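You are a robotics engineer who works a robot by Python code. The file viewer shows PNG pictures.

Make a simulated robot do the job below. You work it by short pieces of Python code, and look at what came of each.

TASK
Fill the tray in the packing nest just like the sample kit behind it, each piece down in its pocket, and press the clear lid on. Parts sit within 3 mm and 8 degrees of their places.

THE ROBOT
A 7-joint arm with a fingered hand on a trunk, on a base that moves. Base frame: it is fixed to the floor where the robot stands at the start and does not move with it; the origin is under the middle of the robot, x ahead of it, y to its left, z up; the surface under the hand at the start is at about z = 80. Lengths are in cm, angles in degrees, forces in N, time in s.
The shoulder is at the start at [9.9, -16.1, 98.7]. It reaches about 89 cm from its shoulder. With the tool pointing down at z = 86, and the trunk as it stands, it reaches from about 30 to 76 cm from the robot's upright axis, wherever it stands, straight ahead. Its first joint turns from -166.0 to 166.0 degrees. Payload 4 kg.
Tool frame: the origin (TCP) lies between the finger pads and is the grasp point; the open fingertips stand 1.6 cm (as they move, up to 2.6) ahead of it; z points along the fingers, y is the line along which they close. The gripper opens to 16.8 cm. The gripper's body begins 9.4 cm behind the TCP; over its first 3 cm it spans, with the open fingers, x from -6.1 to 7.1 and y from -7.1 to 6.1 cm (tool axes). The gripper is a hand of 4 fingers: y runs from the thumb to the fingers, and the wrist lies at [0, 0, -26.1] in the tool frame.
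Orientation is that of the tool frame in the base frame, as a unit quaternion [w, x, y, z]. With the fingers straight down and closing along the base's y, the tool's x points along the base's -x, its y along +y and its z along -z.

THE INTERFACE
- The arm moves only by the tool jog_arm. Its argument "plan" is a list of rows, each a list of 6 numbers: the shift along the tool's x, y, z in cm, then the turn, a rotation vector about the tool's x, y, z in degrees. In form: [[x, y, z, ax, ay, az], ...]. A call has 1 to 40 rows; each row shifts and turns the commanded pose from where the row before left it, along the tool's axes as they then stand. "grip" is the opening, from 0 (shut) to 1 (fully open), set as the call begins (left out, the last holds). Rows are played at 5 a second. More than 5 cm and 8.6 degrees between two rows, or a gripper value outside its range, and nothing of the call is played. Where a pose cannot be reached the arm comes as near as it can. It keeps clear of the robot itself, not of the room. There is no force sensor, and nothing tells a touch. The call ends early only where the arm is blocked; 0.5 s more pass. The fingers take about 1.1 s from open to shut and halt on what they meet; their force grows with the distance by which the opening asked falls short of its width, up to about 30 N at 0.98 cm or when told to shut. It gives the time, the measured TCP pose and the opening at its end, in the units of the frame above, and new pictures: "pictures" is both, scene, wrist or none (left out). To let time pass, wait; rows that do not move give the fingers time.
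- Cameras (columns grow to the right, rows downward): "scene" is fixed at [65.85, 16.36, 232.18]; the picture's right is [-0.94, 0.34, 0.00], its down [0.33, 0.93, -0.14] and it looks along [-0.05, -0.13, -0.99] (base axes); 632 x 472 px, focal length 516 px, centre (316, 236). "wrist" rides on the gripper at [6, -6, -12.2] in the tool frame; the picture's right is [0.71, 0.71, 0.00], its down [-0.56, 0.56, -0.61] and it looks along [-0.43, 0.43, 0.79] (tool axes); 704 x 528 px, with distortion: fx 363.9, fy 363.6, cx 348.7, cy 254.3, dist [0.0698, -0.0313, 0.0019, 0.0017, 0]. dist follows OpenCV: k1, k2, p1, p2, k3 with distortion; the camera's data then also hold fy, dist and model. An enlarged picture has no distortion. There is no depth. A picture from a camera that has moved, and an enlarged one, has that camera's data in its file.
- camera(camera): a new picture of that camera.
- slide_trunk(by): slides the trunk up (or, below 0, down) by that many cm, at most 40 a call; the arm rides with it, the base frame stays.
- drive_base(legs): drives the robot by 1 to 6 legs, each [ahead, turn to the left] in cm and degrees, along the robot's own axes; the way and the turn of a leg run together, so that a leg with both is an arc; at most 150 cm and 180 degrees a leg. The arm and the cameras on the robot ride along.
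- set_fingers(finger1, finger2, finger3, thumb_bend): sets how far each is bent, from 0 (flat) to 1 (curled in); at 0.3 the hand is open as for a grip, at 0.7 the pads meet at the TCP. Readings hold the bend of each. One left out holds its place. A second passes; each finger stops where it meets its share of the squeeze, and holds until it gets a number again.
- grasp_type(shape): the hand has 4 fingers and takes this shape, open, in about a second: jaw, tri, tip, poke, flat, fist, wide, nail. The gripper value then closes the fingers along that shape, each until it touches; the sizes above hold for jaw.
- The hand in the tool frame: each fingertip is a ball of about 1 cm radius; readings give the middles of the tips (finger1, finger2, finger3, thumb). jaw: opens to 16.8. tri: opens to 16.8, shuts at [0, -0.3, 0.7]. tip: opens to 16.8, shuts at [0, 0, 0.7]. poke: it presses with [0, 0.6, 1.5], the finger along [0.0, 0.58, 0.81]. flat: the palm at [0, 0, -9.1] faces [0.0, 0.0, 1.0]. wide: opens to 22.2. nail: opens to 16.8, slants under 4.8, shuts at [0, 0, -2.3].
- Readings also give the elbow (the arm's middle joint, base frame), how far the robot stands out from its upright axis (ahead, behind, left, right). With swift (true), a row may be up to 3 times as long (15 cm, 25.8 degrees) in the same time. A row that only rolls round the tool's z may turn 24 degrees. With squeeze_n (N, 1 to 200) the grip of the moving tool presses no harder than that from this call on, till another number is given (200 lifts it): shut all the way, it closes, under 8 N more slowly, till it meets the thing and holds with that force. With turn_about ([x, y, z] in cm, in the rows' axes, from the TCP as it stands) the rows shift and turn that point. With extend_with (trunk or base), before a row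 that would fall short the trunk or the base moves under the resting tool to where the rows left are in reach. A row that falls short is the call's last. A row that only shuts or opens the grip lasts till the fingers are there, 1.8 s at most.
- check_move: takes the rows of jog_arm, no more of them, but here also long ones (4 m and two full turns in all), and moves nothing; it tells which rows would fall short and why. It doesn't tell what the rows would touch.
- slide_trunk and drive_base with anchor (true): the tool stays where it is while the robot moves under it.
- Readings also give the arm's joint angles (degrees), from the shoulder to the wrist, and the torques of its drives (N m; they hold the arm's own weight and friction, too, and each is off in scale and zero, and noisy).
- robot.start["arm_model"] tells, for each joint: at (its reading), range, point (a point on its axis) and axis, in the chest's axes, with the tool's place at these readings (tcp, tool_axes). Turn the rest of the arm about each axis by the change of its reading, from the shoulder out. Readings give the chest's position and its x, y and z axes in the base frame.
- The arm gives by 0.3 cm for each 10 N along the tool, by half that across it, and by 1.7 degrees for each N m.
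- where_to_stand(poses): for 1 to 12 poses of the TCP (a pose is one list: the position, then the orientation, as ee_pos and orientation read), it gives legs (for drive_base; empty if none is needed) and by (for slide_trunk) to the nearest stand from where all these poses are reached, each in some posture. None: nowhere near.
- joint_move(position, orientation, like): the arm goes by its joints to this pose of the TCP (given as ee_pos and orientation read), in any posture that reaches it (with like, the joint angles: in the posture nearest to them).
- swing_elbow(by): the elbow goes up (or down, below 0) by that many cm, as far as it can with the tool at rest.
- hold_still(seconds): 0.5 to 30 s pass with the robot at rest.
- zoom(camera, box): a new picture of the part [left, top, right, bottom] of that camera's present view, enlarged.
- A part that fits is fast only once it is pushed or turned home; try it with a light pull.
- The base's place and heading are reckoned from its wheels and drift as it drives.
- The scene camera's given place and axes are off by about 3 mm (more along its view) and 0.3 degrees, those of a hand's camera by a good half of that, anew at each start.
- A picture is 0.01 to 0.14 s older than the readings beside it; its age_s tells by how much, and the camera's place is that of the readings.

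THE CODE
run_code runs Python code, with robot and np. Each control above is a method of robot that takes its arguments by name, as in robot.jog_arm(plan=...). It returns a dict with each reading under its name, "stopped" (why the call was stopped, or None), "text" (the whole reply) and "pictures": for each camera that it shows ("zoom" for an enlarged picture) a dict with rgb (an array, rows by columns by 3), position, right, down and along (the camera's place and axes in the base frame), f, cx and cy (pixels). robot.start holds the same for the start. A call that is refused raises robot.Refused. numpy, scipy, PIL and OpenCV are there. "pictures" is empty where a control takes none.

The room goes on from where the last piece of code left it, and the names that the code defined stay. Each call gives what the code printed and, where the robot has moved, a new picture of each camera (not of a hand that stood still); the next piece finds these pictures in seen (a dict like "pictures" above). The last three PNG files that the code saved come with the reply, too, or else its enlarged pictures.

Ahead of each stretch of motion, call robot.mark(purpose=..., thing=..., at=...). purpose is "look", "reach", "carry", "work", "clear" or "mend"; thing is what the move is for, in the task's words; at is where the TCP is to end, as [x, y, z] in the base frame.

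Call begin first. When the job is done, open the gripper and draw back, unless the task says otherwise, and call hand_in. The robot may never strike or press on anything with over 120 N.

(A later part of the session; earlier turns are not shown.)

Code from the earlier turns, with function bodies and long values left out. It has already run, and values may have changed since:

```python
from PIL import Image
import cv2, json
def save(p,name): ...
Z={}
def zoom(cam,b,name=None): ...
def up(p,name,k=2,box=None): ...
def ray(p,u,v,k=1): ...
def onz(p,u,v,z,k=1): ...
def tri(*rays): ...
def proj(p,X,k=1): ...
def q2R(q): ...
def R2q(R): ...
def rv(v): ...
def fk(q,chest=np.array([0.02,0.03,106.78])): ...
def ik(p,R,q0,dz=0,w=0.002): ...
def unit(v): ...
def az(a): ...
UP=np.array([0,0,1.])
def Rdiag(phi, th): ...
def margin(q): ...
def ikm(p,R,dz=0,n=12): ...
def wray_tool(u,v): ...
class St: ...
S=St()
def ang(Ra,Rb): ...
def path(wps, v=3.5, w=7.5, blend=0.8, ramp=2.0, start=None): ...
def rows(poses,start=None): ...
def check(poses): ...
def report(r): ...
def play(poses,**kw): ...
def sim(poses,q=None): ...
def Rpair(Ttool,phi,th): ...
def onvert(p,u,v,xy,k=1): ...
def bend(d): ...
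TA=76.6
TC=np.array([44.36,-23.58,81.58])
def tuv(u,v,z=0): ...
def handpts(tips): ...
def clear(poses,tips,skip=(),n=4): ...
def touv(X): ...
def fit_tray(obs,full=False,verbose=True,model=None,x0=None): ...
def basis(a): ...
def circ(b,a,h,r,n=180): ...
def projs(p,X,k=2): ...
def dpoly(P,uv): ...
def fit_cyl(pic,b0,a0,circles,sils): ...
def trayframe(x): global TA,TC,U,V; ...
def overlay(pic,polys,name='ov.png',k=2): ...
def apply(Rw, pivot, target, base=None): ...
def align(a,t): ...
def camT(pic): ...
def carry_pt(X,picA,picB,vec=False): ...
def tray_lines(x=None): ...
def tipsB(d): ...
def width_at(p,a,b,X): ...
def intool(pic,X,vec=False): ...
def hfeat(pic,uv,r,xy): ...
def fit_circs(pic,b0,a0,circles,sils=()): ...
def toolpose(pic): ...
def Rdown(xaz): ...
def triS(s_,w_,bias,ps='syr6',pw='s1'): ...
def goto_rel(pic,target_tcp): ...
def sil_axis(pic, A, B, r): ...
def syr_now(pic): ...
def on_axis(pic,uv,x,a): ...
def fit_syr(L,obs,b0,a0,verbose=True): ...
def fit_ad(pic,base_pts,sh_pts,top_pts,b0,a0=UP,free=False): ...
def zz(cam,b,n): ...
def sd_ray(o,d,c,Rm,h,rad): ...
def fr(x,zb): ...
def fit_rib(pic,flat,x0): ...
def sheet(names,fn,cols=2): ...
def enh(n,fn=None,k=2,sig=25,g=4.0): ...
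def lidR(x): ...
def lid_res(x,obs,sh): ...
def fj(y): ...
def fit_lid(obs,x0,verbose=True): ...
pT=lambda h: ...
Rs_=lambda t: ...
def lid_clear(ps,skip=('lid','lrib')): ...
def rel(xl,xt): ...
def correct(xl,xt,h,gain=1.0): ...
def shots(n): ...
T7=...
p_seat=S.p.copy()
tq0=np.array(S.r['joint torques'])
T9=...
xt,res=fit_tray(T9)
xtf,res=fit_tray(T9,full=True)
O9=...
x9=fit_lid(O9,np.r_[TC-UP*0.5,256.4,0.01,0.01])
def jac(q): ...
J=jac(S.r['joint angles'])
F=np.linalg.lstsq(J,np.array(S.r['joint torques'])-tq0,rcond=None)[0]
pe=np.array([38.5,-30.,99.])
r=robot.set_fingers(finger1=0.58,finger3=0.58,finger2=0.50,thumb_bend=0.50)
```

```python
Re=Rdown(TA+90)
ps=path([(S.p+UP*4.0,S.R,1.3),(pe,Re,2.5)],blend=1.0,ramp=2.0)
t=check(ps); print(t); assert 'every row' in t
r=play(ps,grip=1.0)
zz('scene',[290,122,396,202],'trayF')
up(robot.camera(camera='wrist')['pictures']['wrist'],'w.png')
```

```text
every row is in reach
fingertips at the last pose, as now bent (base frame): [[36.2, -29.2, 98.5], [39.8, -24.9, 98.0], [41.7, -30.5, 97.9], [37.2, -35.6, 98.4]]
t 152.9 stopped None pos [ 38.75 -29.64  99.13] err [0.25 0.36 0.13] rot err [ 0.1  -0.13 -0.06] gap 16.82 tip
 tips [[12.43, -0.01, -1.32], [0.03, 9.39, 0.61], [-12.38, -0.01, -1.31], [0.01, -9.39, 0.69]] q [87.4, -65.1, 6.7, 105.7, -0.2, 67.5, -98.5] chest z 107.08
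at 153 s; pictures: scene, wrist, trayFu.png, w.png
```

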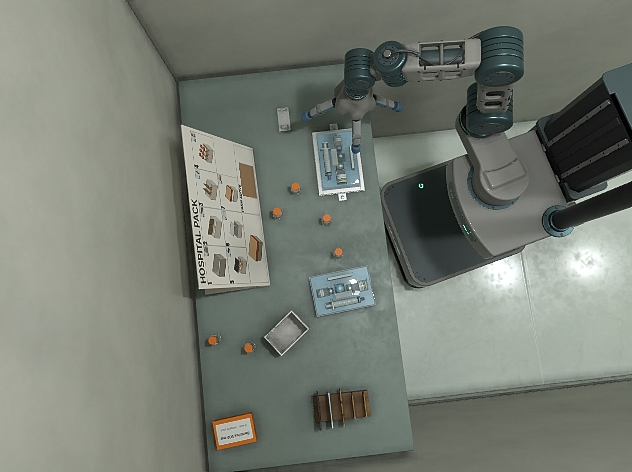

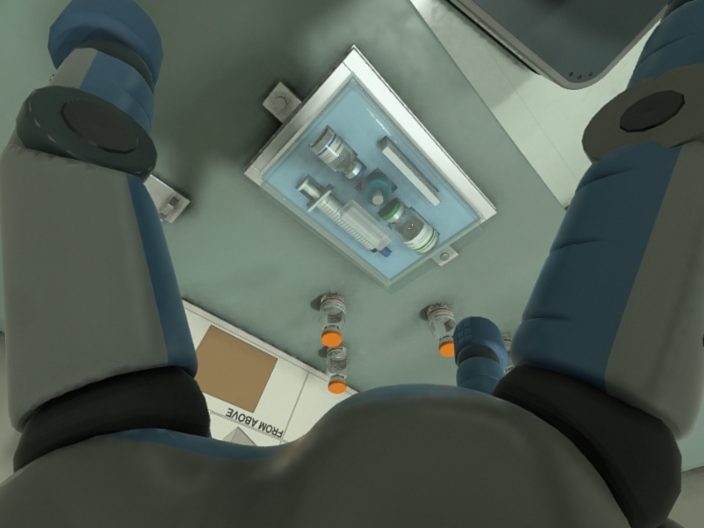

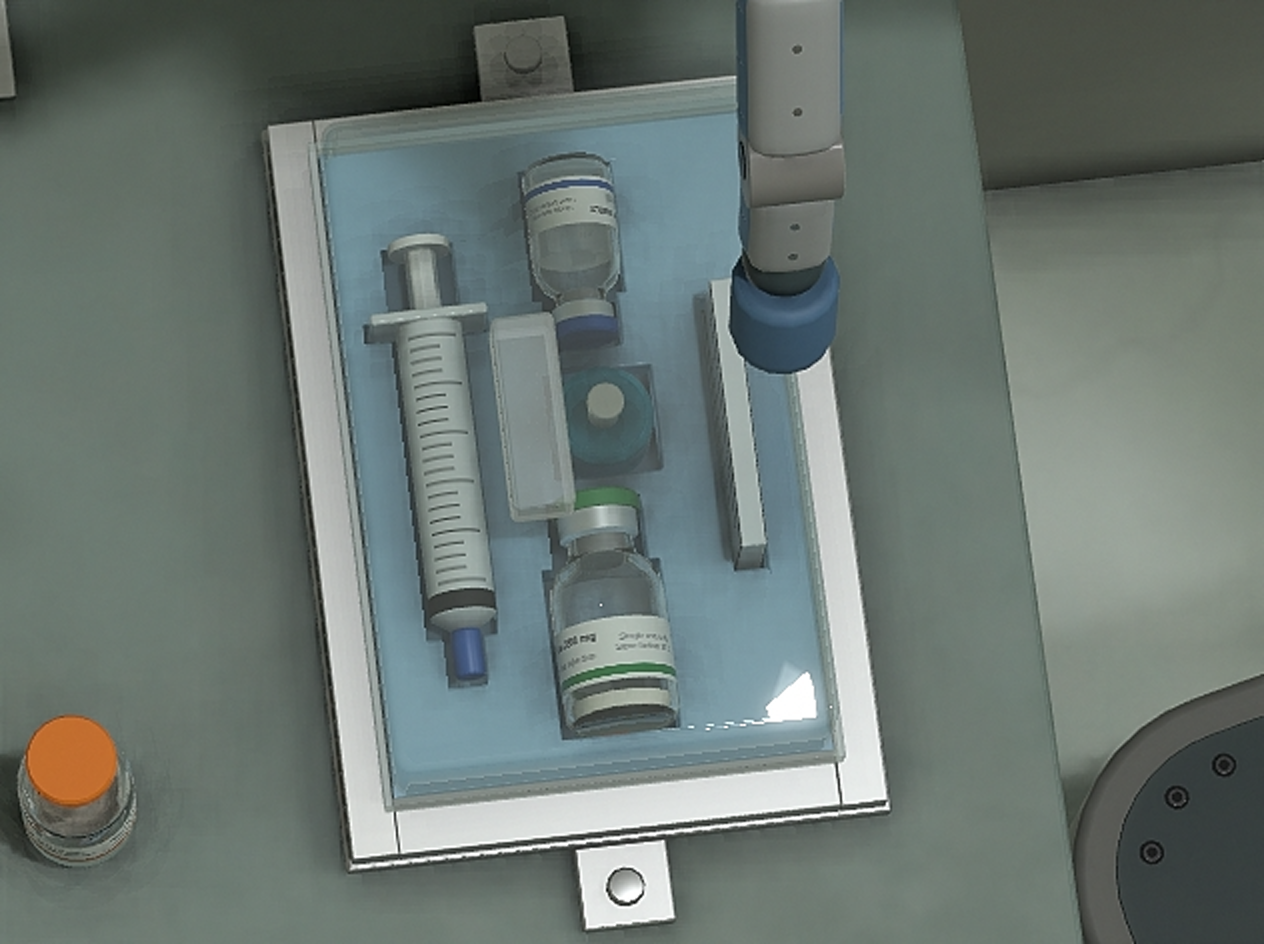

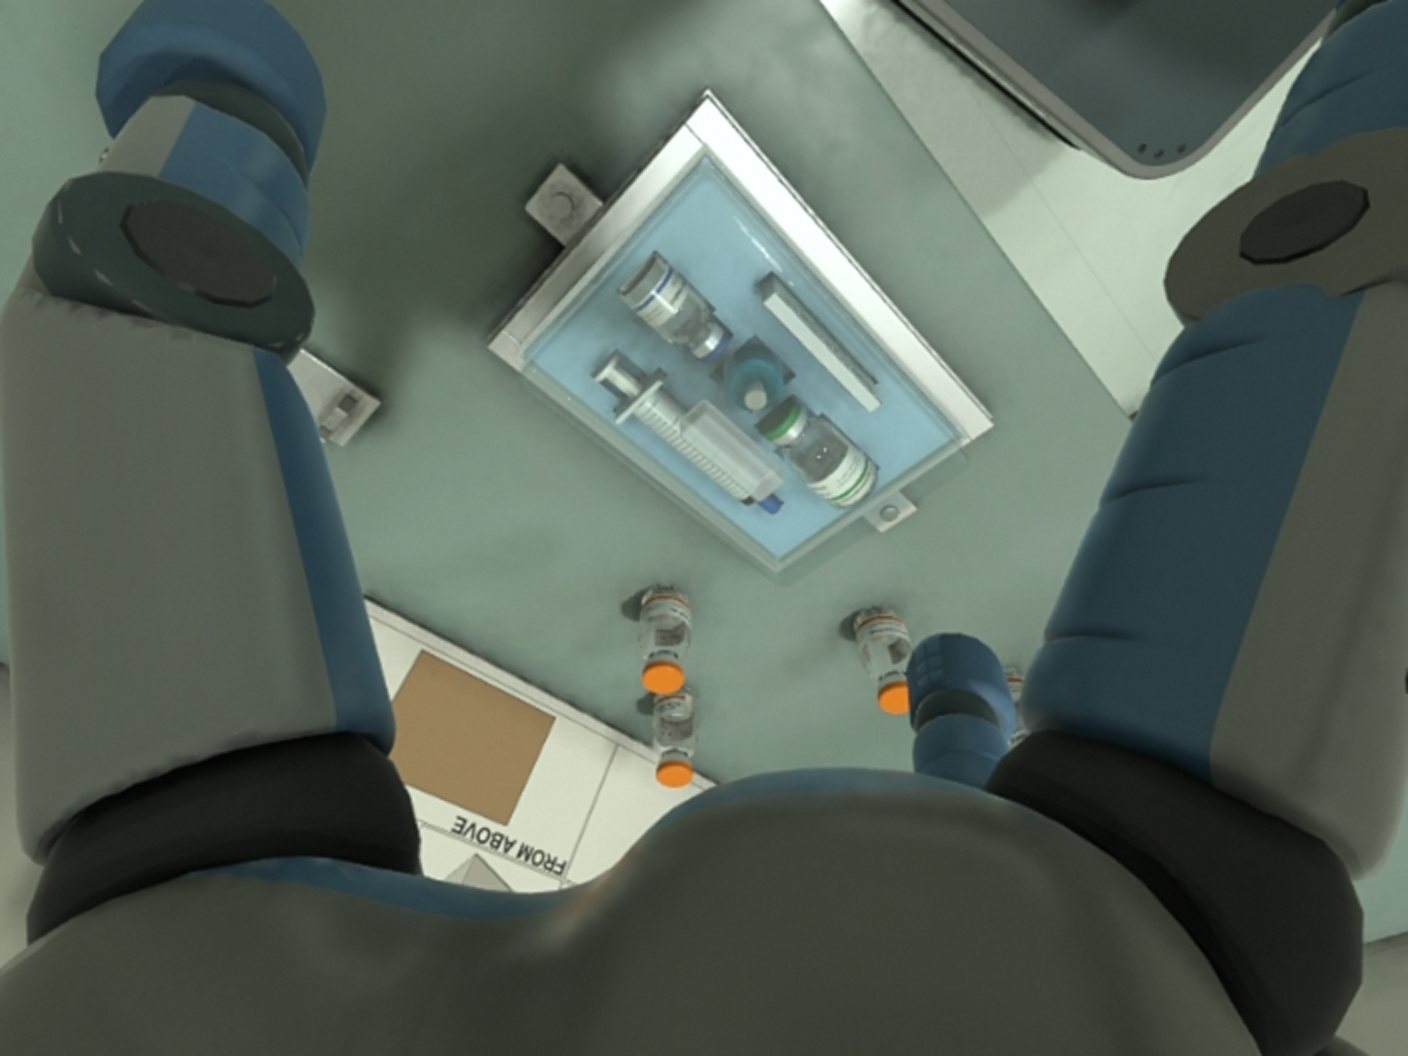

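```python
zz('wrist',[200,35,540,290],'F1'); zz('wrist',[235,100,395,220],'F2'); zz('wrist',[360,170,520,290],'F3')
```

```text
at 153 s; pictures: F1u.png, F2u.png, F3u.png
```

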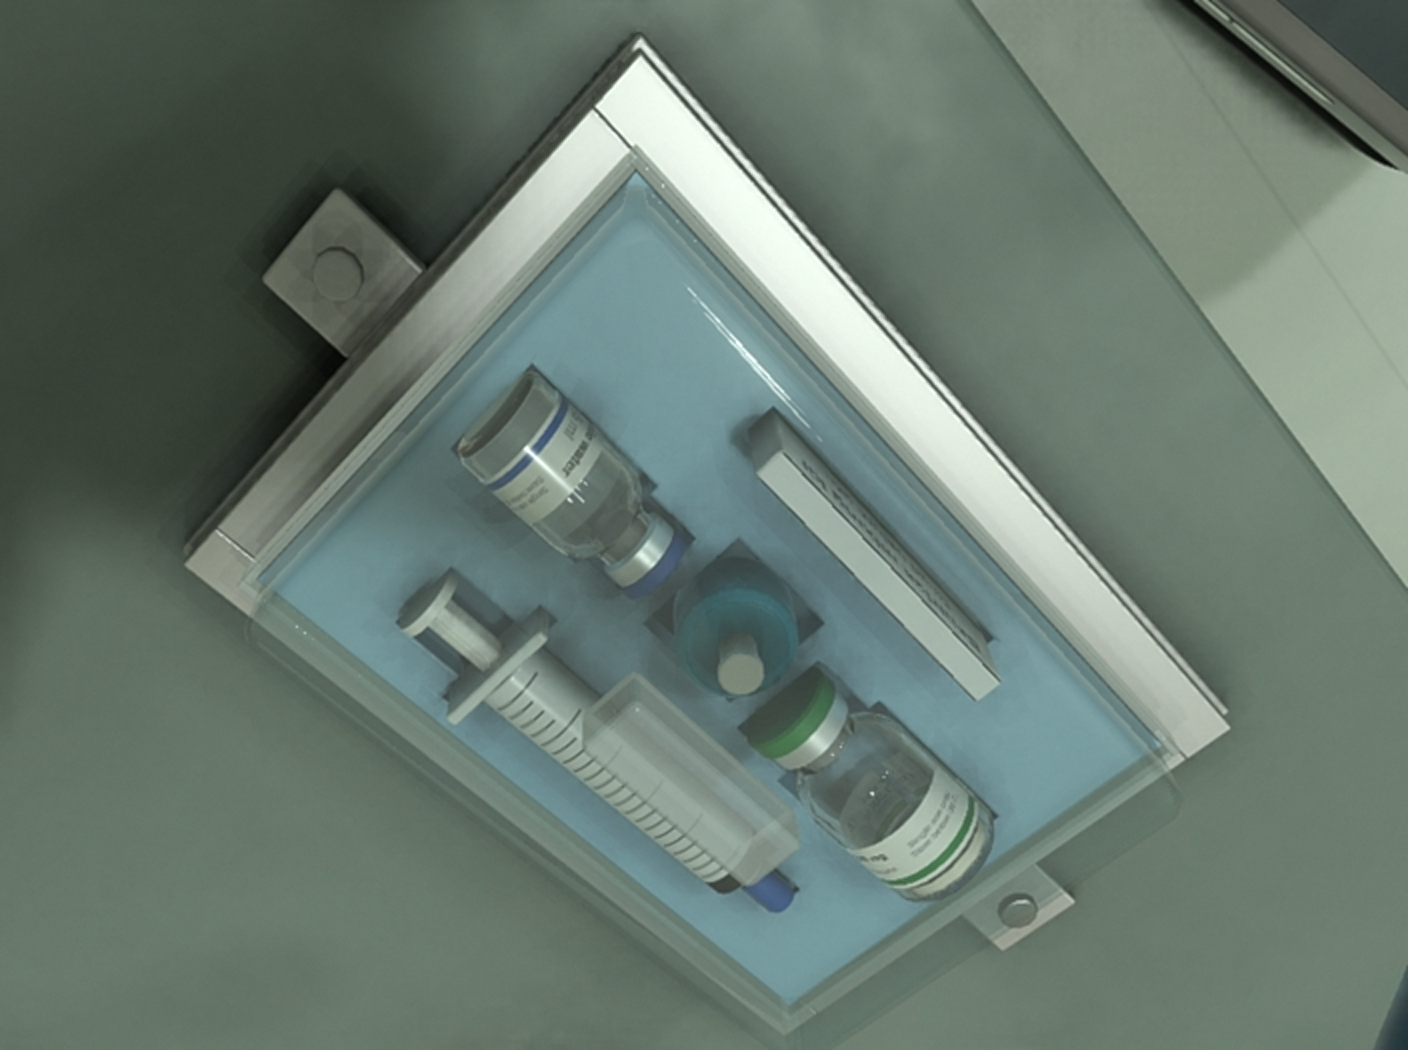

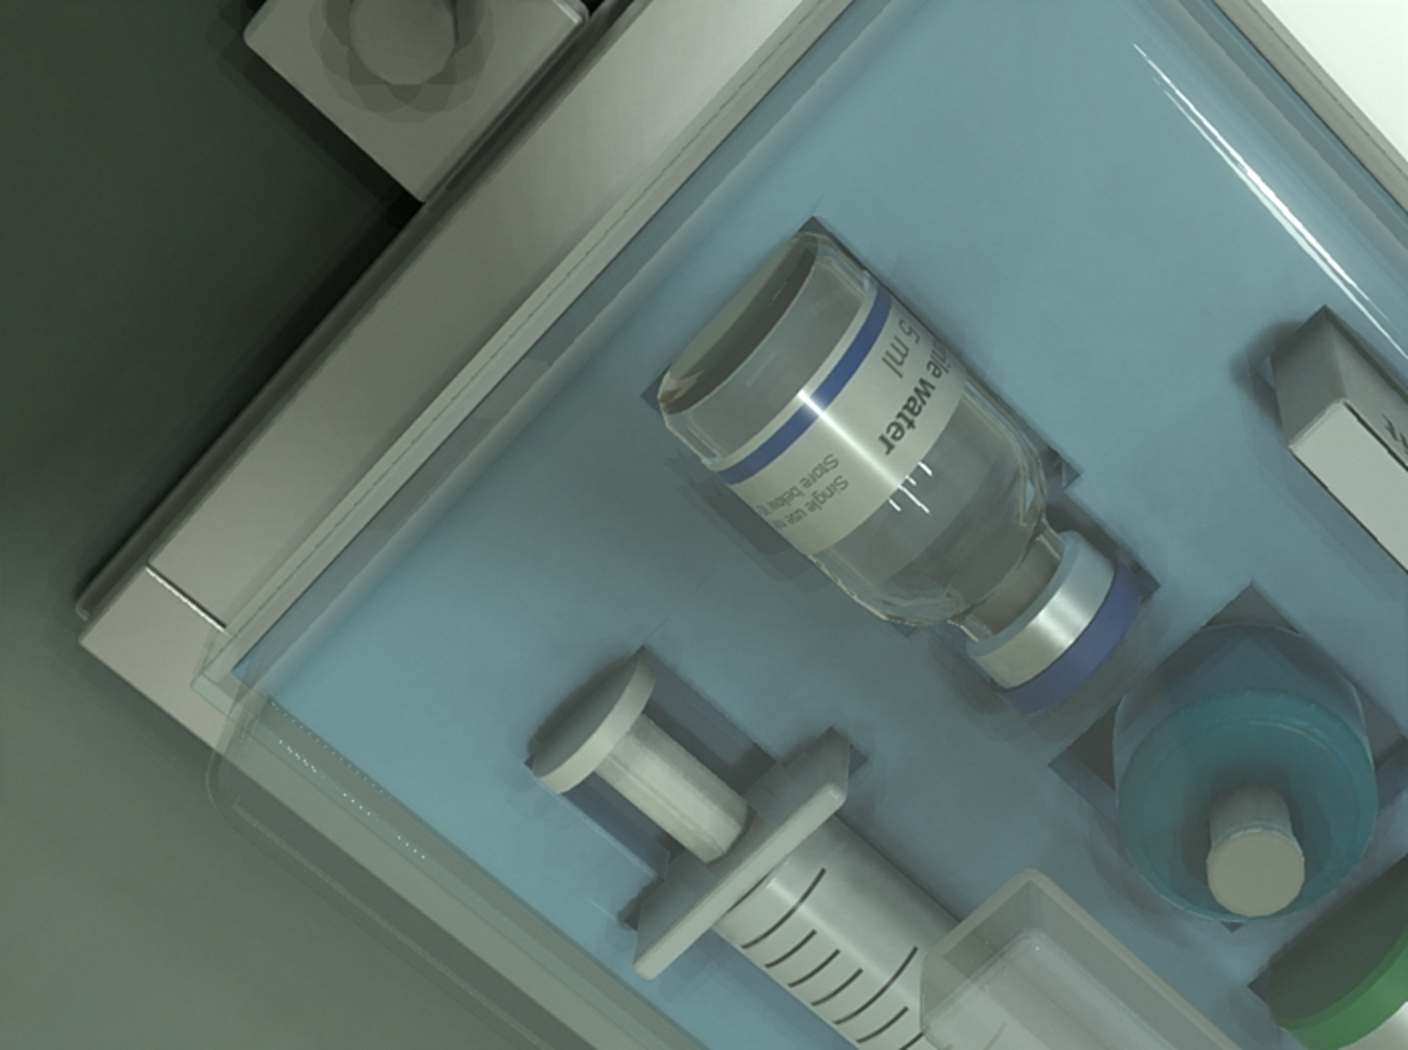

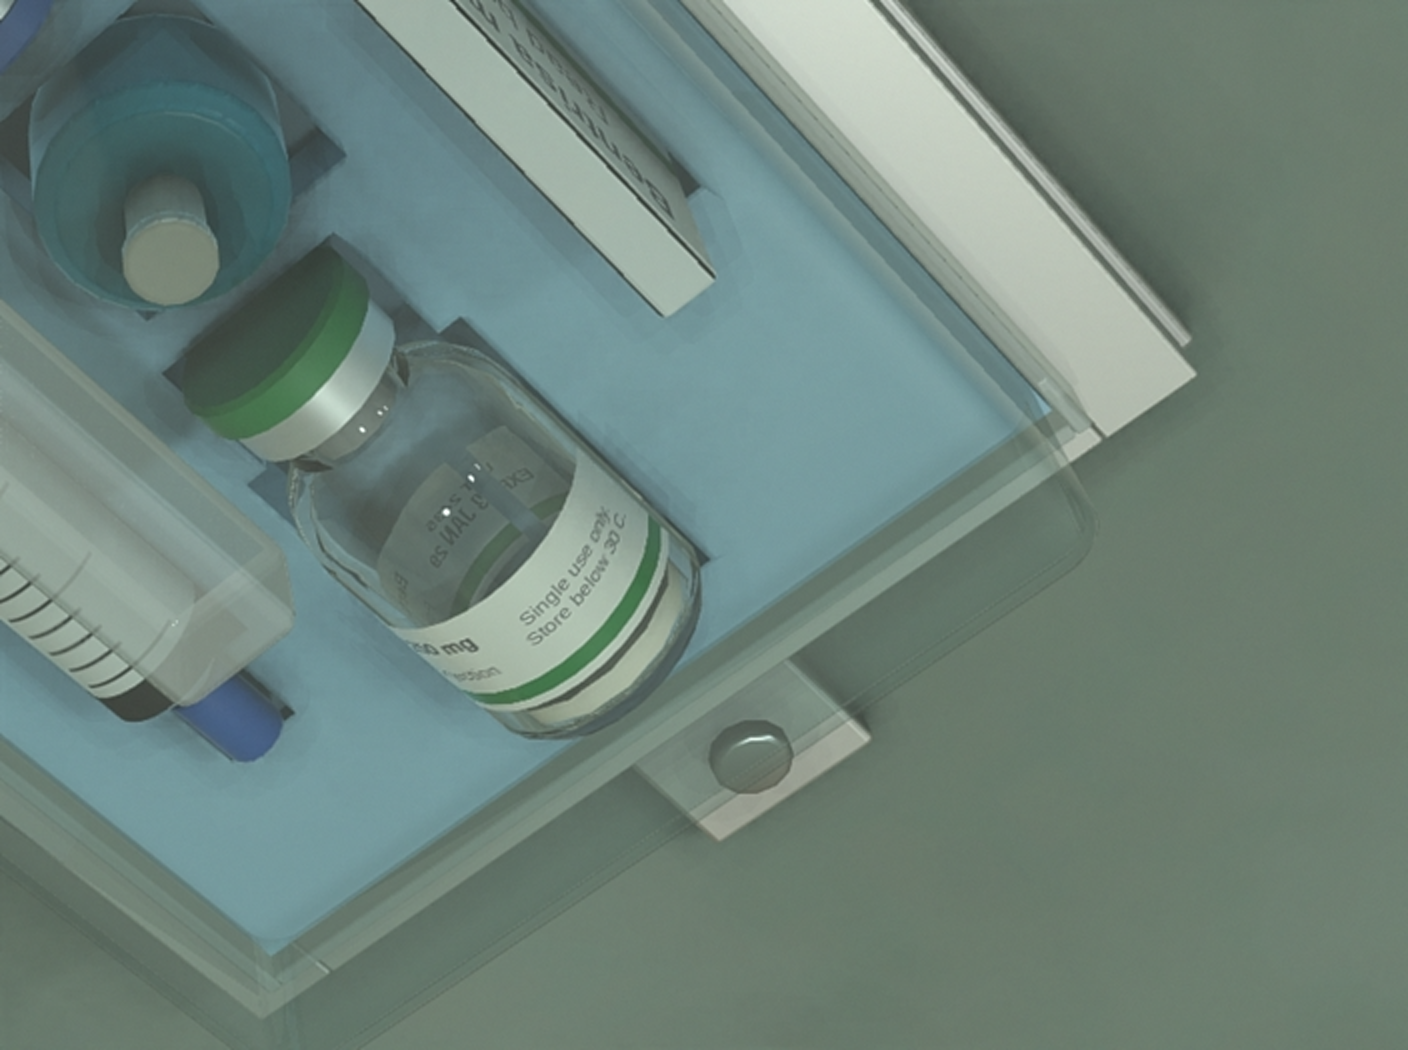

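```python
TF=[('F2',{'tlt':(232,668),'br':(814,215),'bl':(640,395),'l2':(1326,305),'a2':(1253,582),'a1':(1048,766),'g_nl':(1247,985),'s2':(641,647),'fl4':(867,760)}),('F3',{'trb':(1053,409),'tlb':(273,955),'l3':(701,187),'a3':(347,154),'g_nr':(333,234),'g_sr':(460,317),'g_nl':(162,374),'gr':(708,559)}),('F1',{'trt':(636,171)})]
xt,res=fit_tray(TF); xtf,res=fit_tray(TF,full=True)
trayframe(xt)
# nest rail top corners relative to the tray: height from the known outer size
for z in (-0.5,-0.6,-0.7,-0.8):
    P=[touv(onz(Z[p],*q,TC[2]+z,2)).round(2).tolist() for p,q in (('F2',(79,641)),('F3',(1197,374)),('F1',(640,52)))]; print(z,P)
# same corners relative to the tray before the lid went on (picture d7)
x7t,_=fit_tray(T7,verbose=False); trayframe(x7t)
for z in (-0.6,-0.7): print('before',z,[touv(onz(Z[p],*q,TC[2]+z,2)).round(2).tolist() for p,q in (('d7L',(112,801)),('d7a',(1188,338)))])
trayframe(xt)
for n,pic,q,uv in (('cL','F2',(190,686),(-8.78,5.86)),('cR','F3',(1106,437),(8.78,-5.86)),('cF','F3',(262,1018),(8.78,5.86))):
    X=tuv(*uv); o,d=ray(Z[pic],*q,2); t=((X-o)[:2]@d[:2])/(d[:2]@d[:2]); print(n,'skirt top',touv(o+t*d).round(2))
print('adapter stem',touv(onz(Z['F2'],1256,872,TC[2]+2.2,2)).round(2))
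print('leaflet',[touv(onz(Z[p],*q,TC[2]+2.0,2)).round(2).tolist() for p,q in (('F2',(1341,400)),('F2',(1290,450)),('F3',(716,279)),('F3',(665,318)))])
a=np.asarray(robot.start['pictures']['scene']['rgb']).astype(np.uint8); b=np.asarray(robot.camera(camera='scene')['pictures']['scene']['rgb']).astype(np.uint8)
Image.fromarray(cv2.resize(np.hstack([a[60:472,170:430],b[60:472,170:430]]),None,fx=2.4,fy=2.4,interpolation=cv2.INTER_CUBIC)).save('cmp.png')
```

```text
fit [ 44.12 -23.57  81.78  76.2 ] rms 2.44 max 5.7
fit [ 44.11 -23.57  81.79  76.19  -0.05   0.09] rms 2.43 max 5.6
-0.5 [[-9.73, 6.68, -0.5], [9.58, -6.95, -0.5], [-9.77, -6.94, -0.5]]
-0.6 [[-9.72, 6.74, -0.6], [9.65, -6.94, -0.6], [-9.76, -6.93, -0.6]]
-0.7 [[-9.71, 6.8, -0.7], [9.73, -6.93, -0.7], [-9.75, -6.92, -0.7]]
-0.8 [[-9.69, 6.85, -0.8], [9.81, -6.92, -0.8], [-9.74, -6.91, -0.8]]
before -0.6 [[-9.82, 6.75, -0.6], [9.55, -6.85, -0.6]]
before -0.7 [[-9.84, 6.83, -0.7], [9.64, -6.85, -0.7]]
cL skirt top [-8.77  5.86  0.31]
cR skirt top [ 8.8  -5.94  0.53]
cF skirt top [8.7  5.97 0.68]
adapter stem [-0.66 -0.84  2.2 ]
leaflet [[-3.54, -4.46, 2.0], [-3.51, -3.84, 2.0], [3.37, -4.43, 2.0], [3.37, -3.81, 2.0]]
at 153 s; pictures: cmp.png
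```

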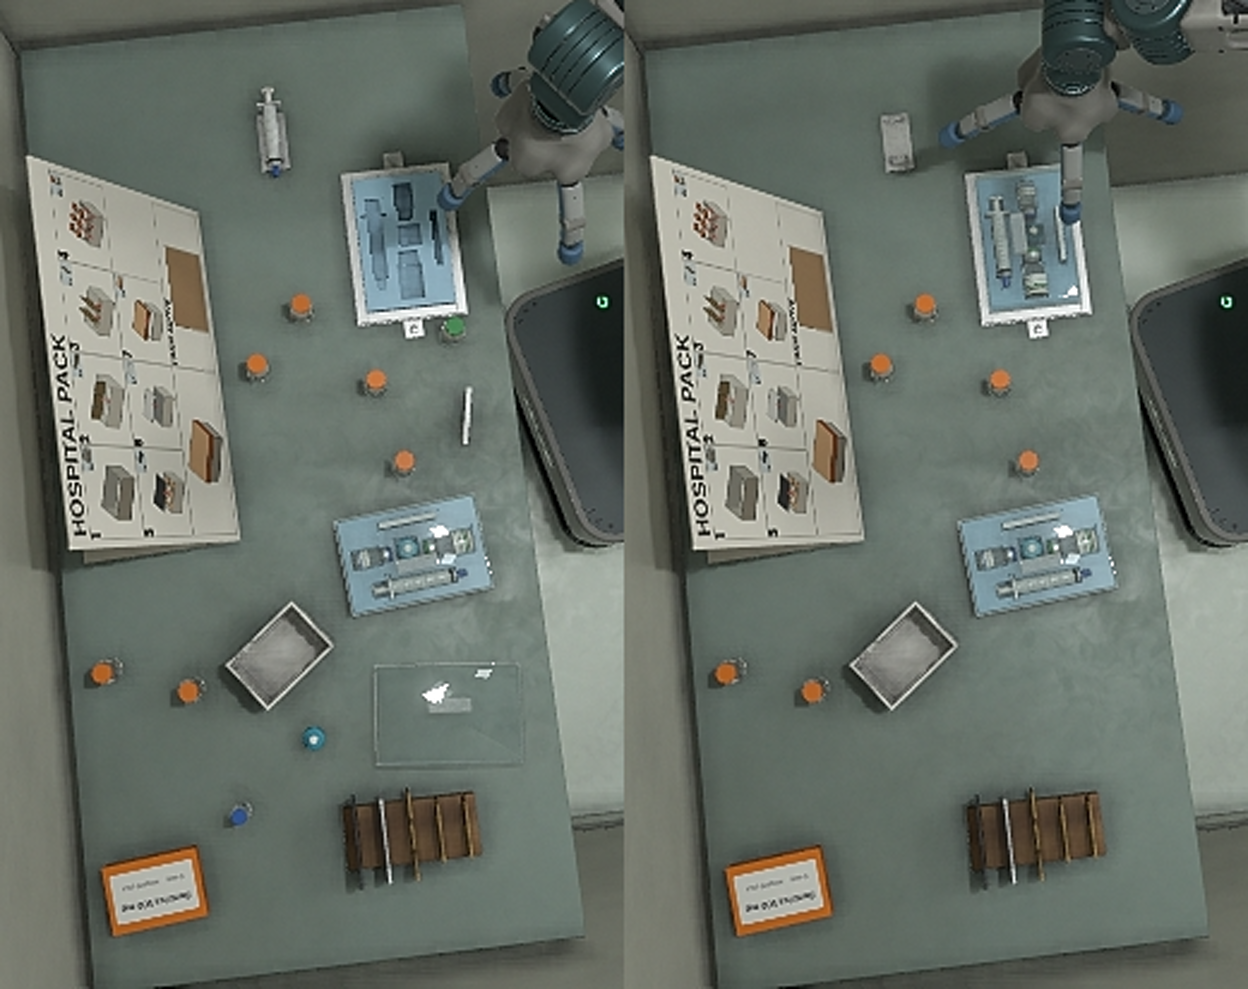

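```python
def ring(z,A=8.78,B=5.86): return np.array([tuv(a*A,b*B,z) for a,b in ((1,1),(1,-1),(-1,-1),(-1,1),(1,1))])
out=[]
for n,b in (('Ga',[455,200,505,238]),('Gb',[365,258,415,296]),('Gc',[240,165,290,203]),('Gd',[330,58,380,96])):
    Z[n]=zoom('wrist',b); im=enh(n,k=1,g=3.0).copy()
    for z,col in ((0.27,(255,0,0)),(-0.51,(255,255,0))):
        for X in ring(z)[:4]:
            p=proj(Z[n],X); 
            if 0<p[0]<704 and 0<p[1]<528: cv2.circle(im,(int(p[0]),int(p[1])),3,col,-1)
    out.append(im)
Image.fromarray(np.vstack([np.hstack(out[:2]),np.hstack(out[2:])])).save('corners.png')
zz('scene',[310,160,370,205],'FS2')
```

```text
at 153 s; pictures: corners.png, FS2u.png
```

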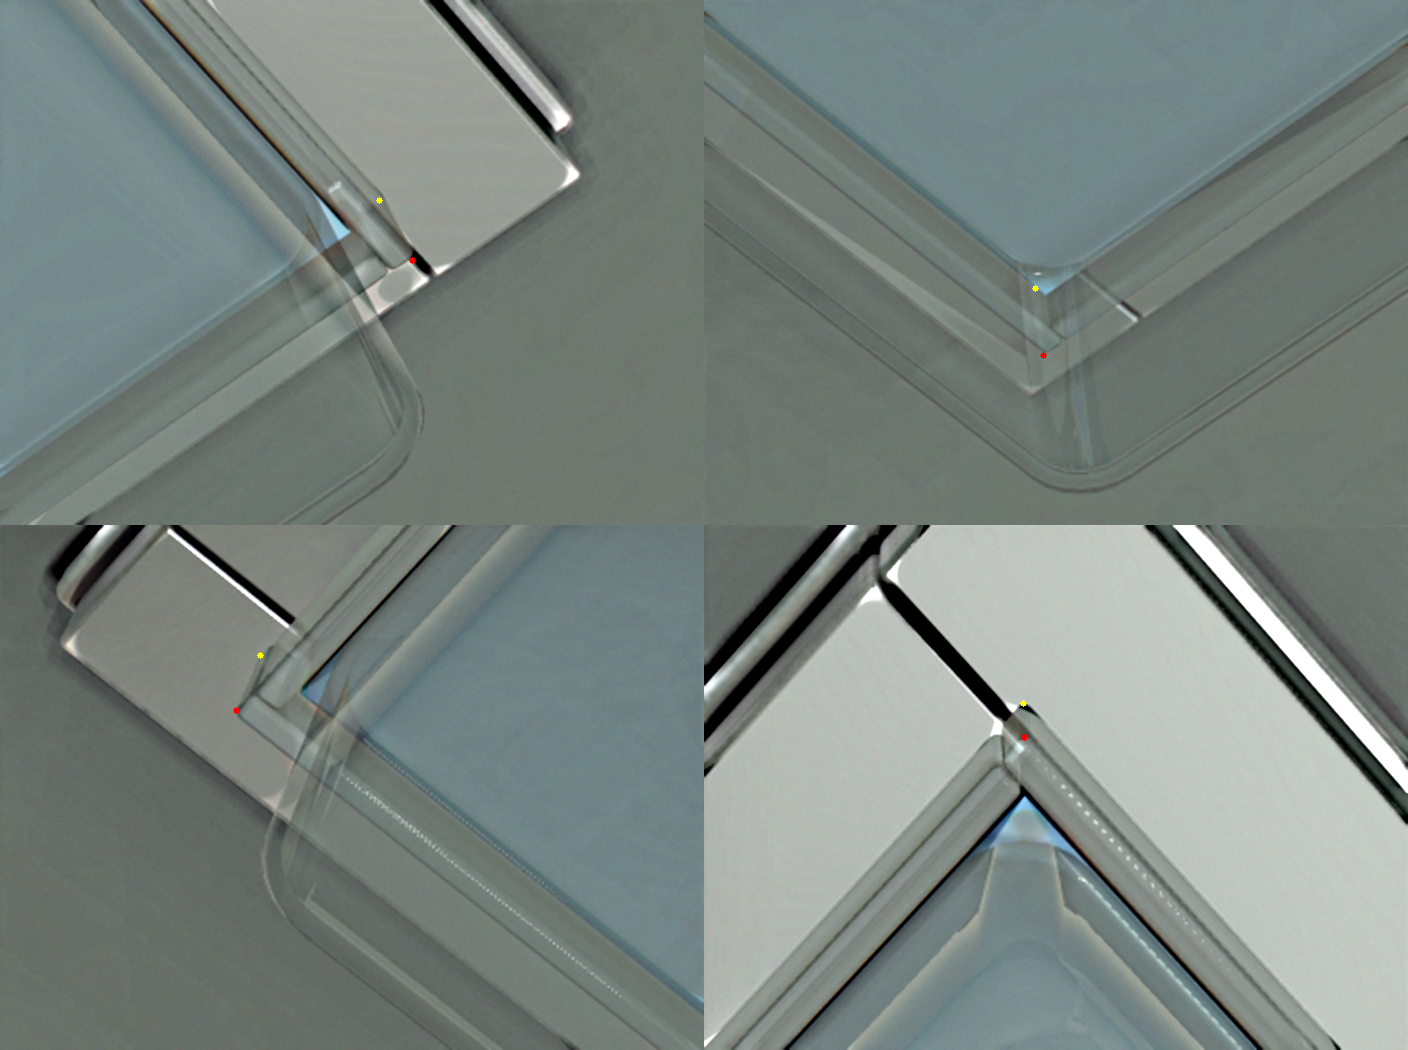

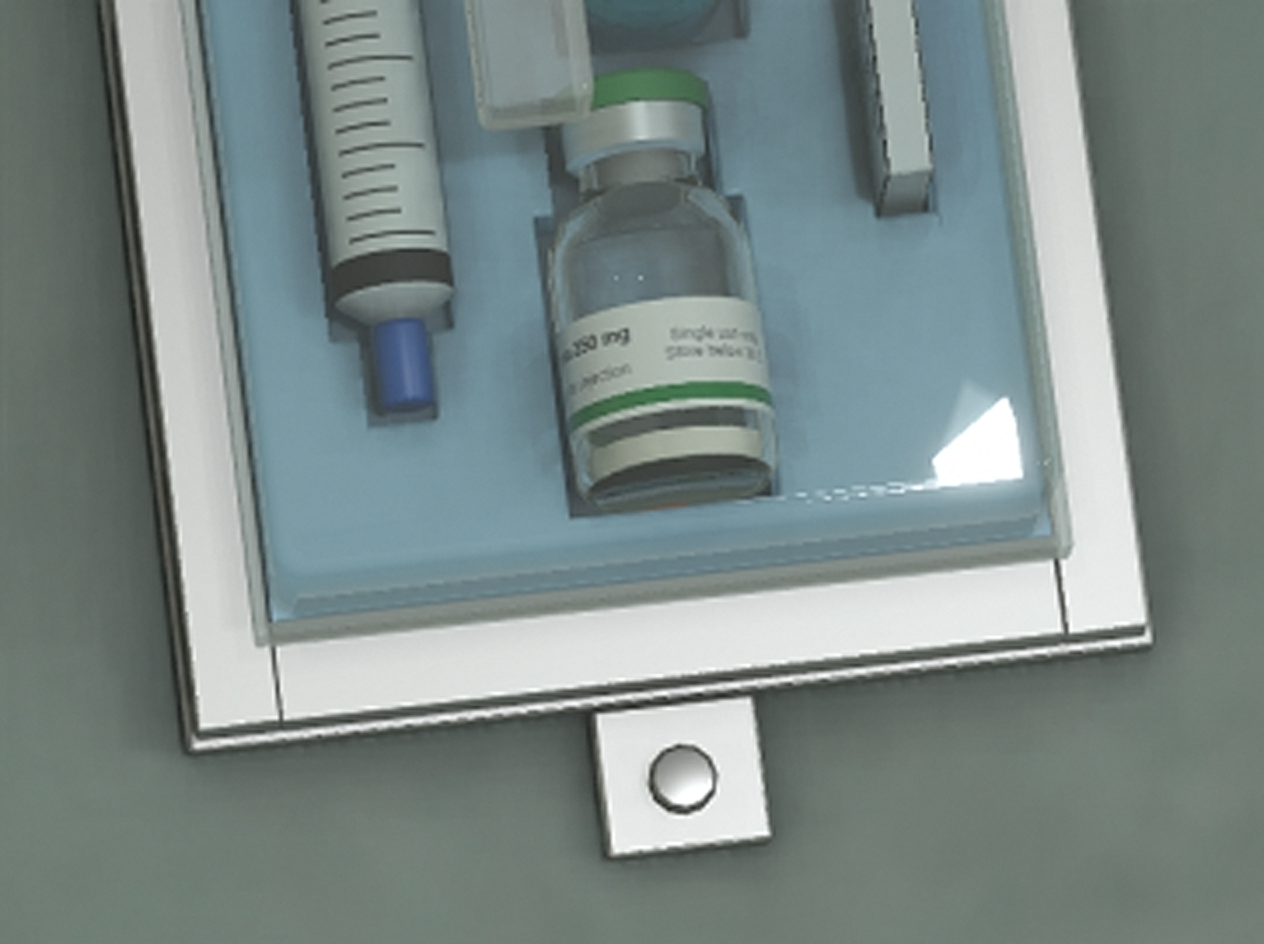

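Request:
hand_in()

```text
Handed in.
```

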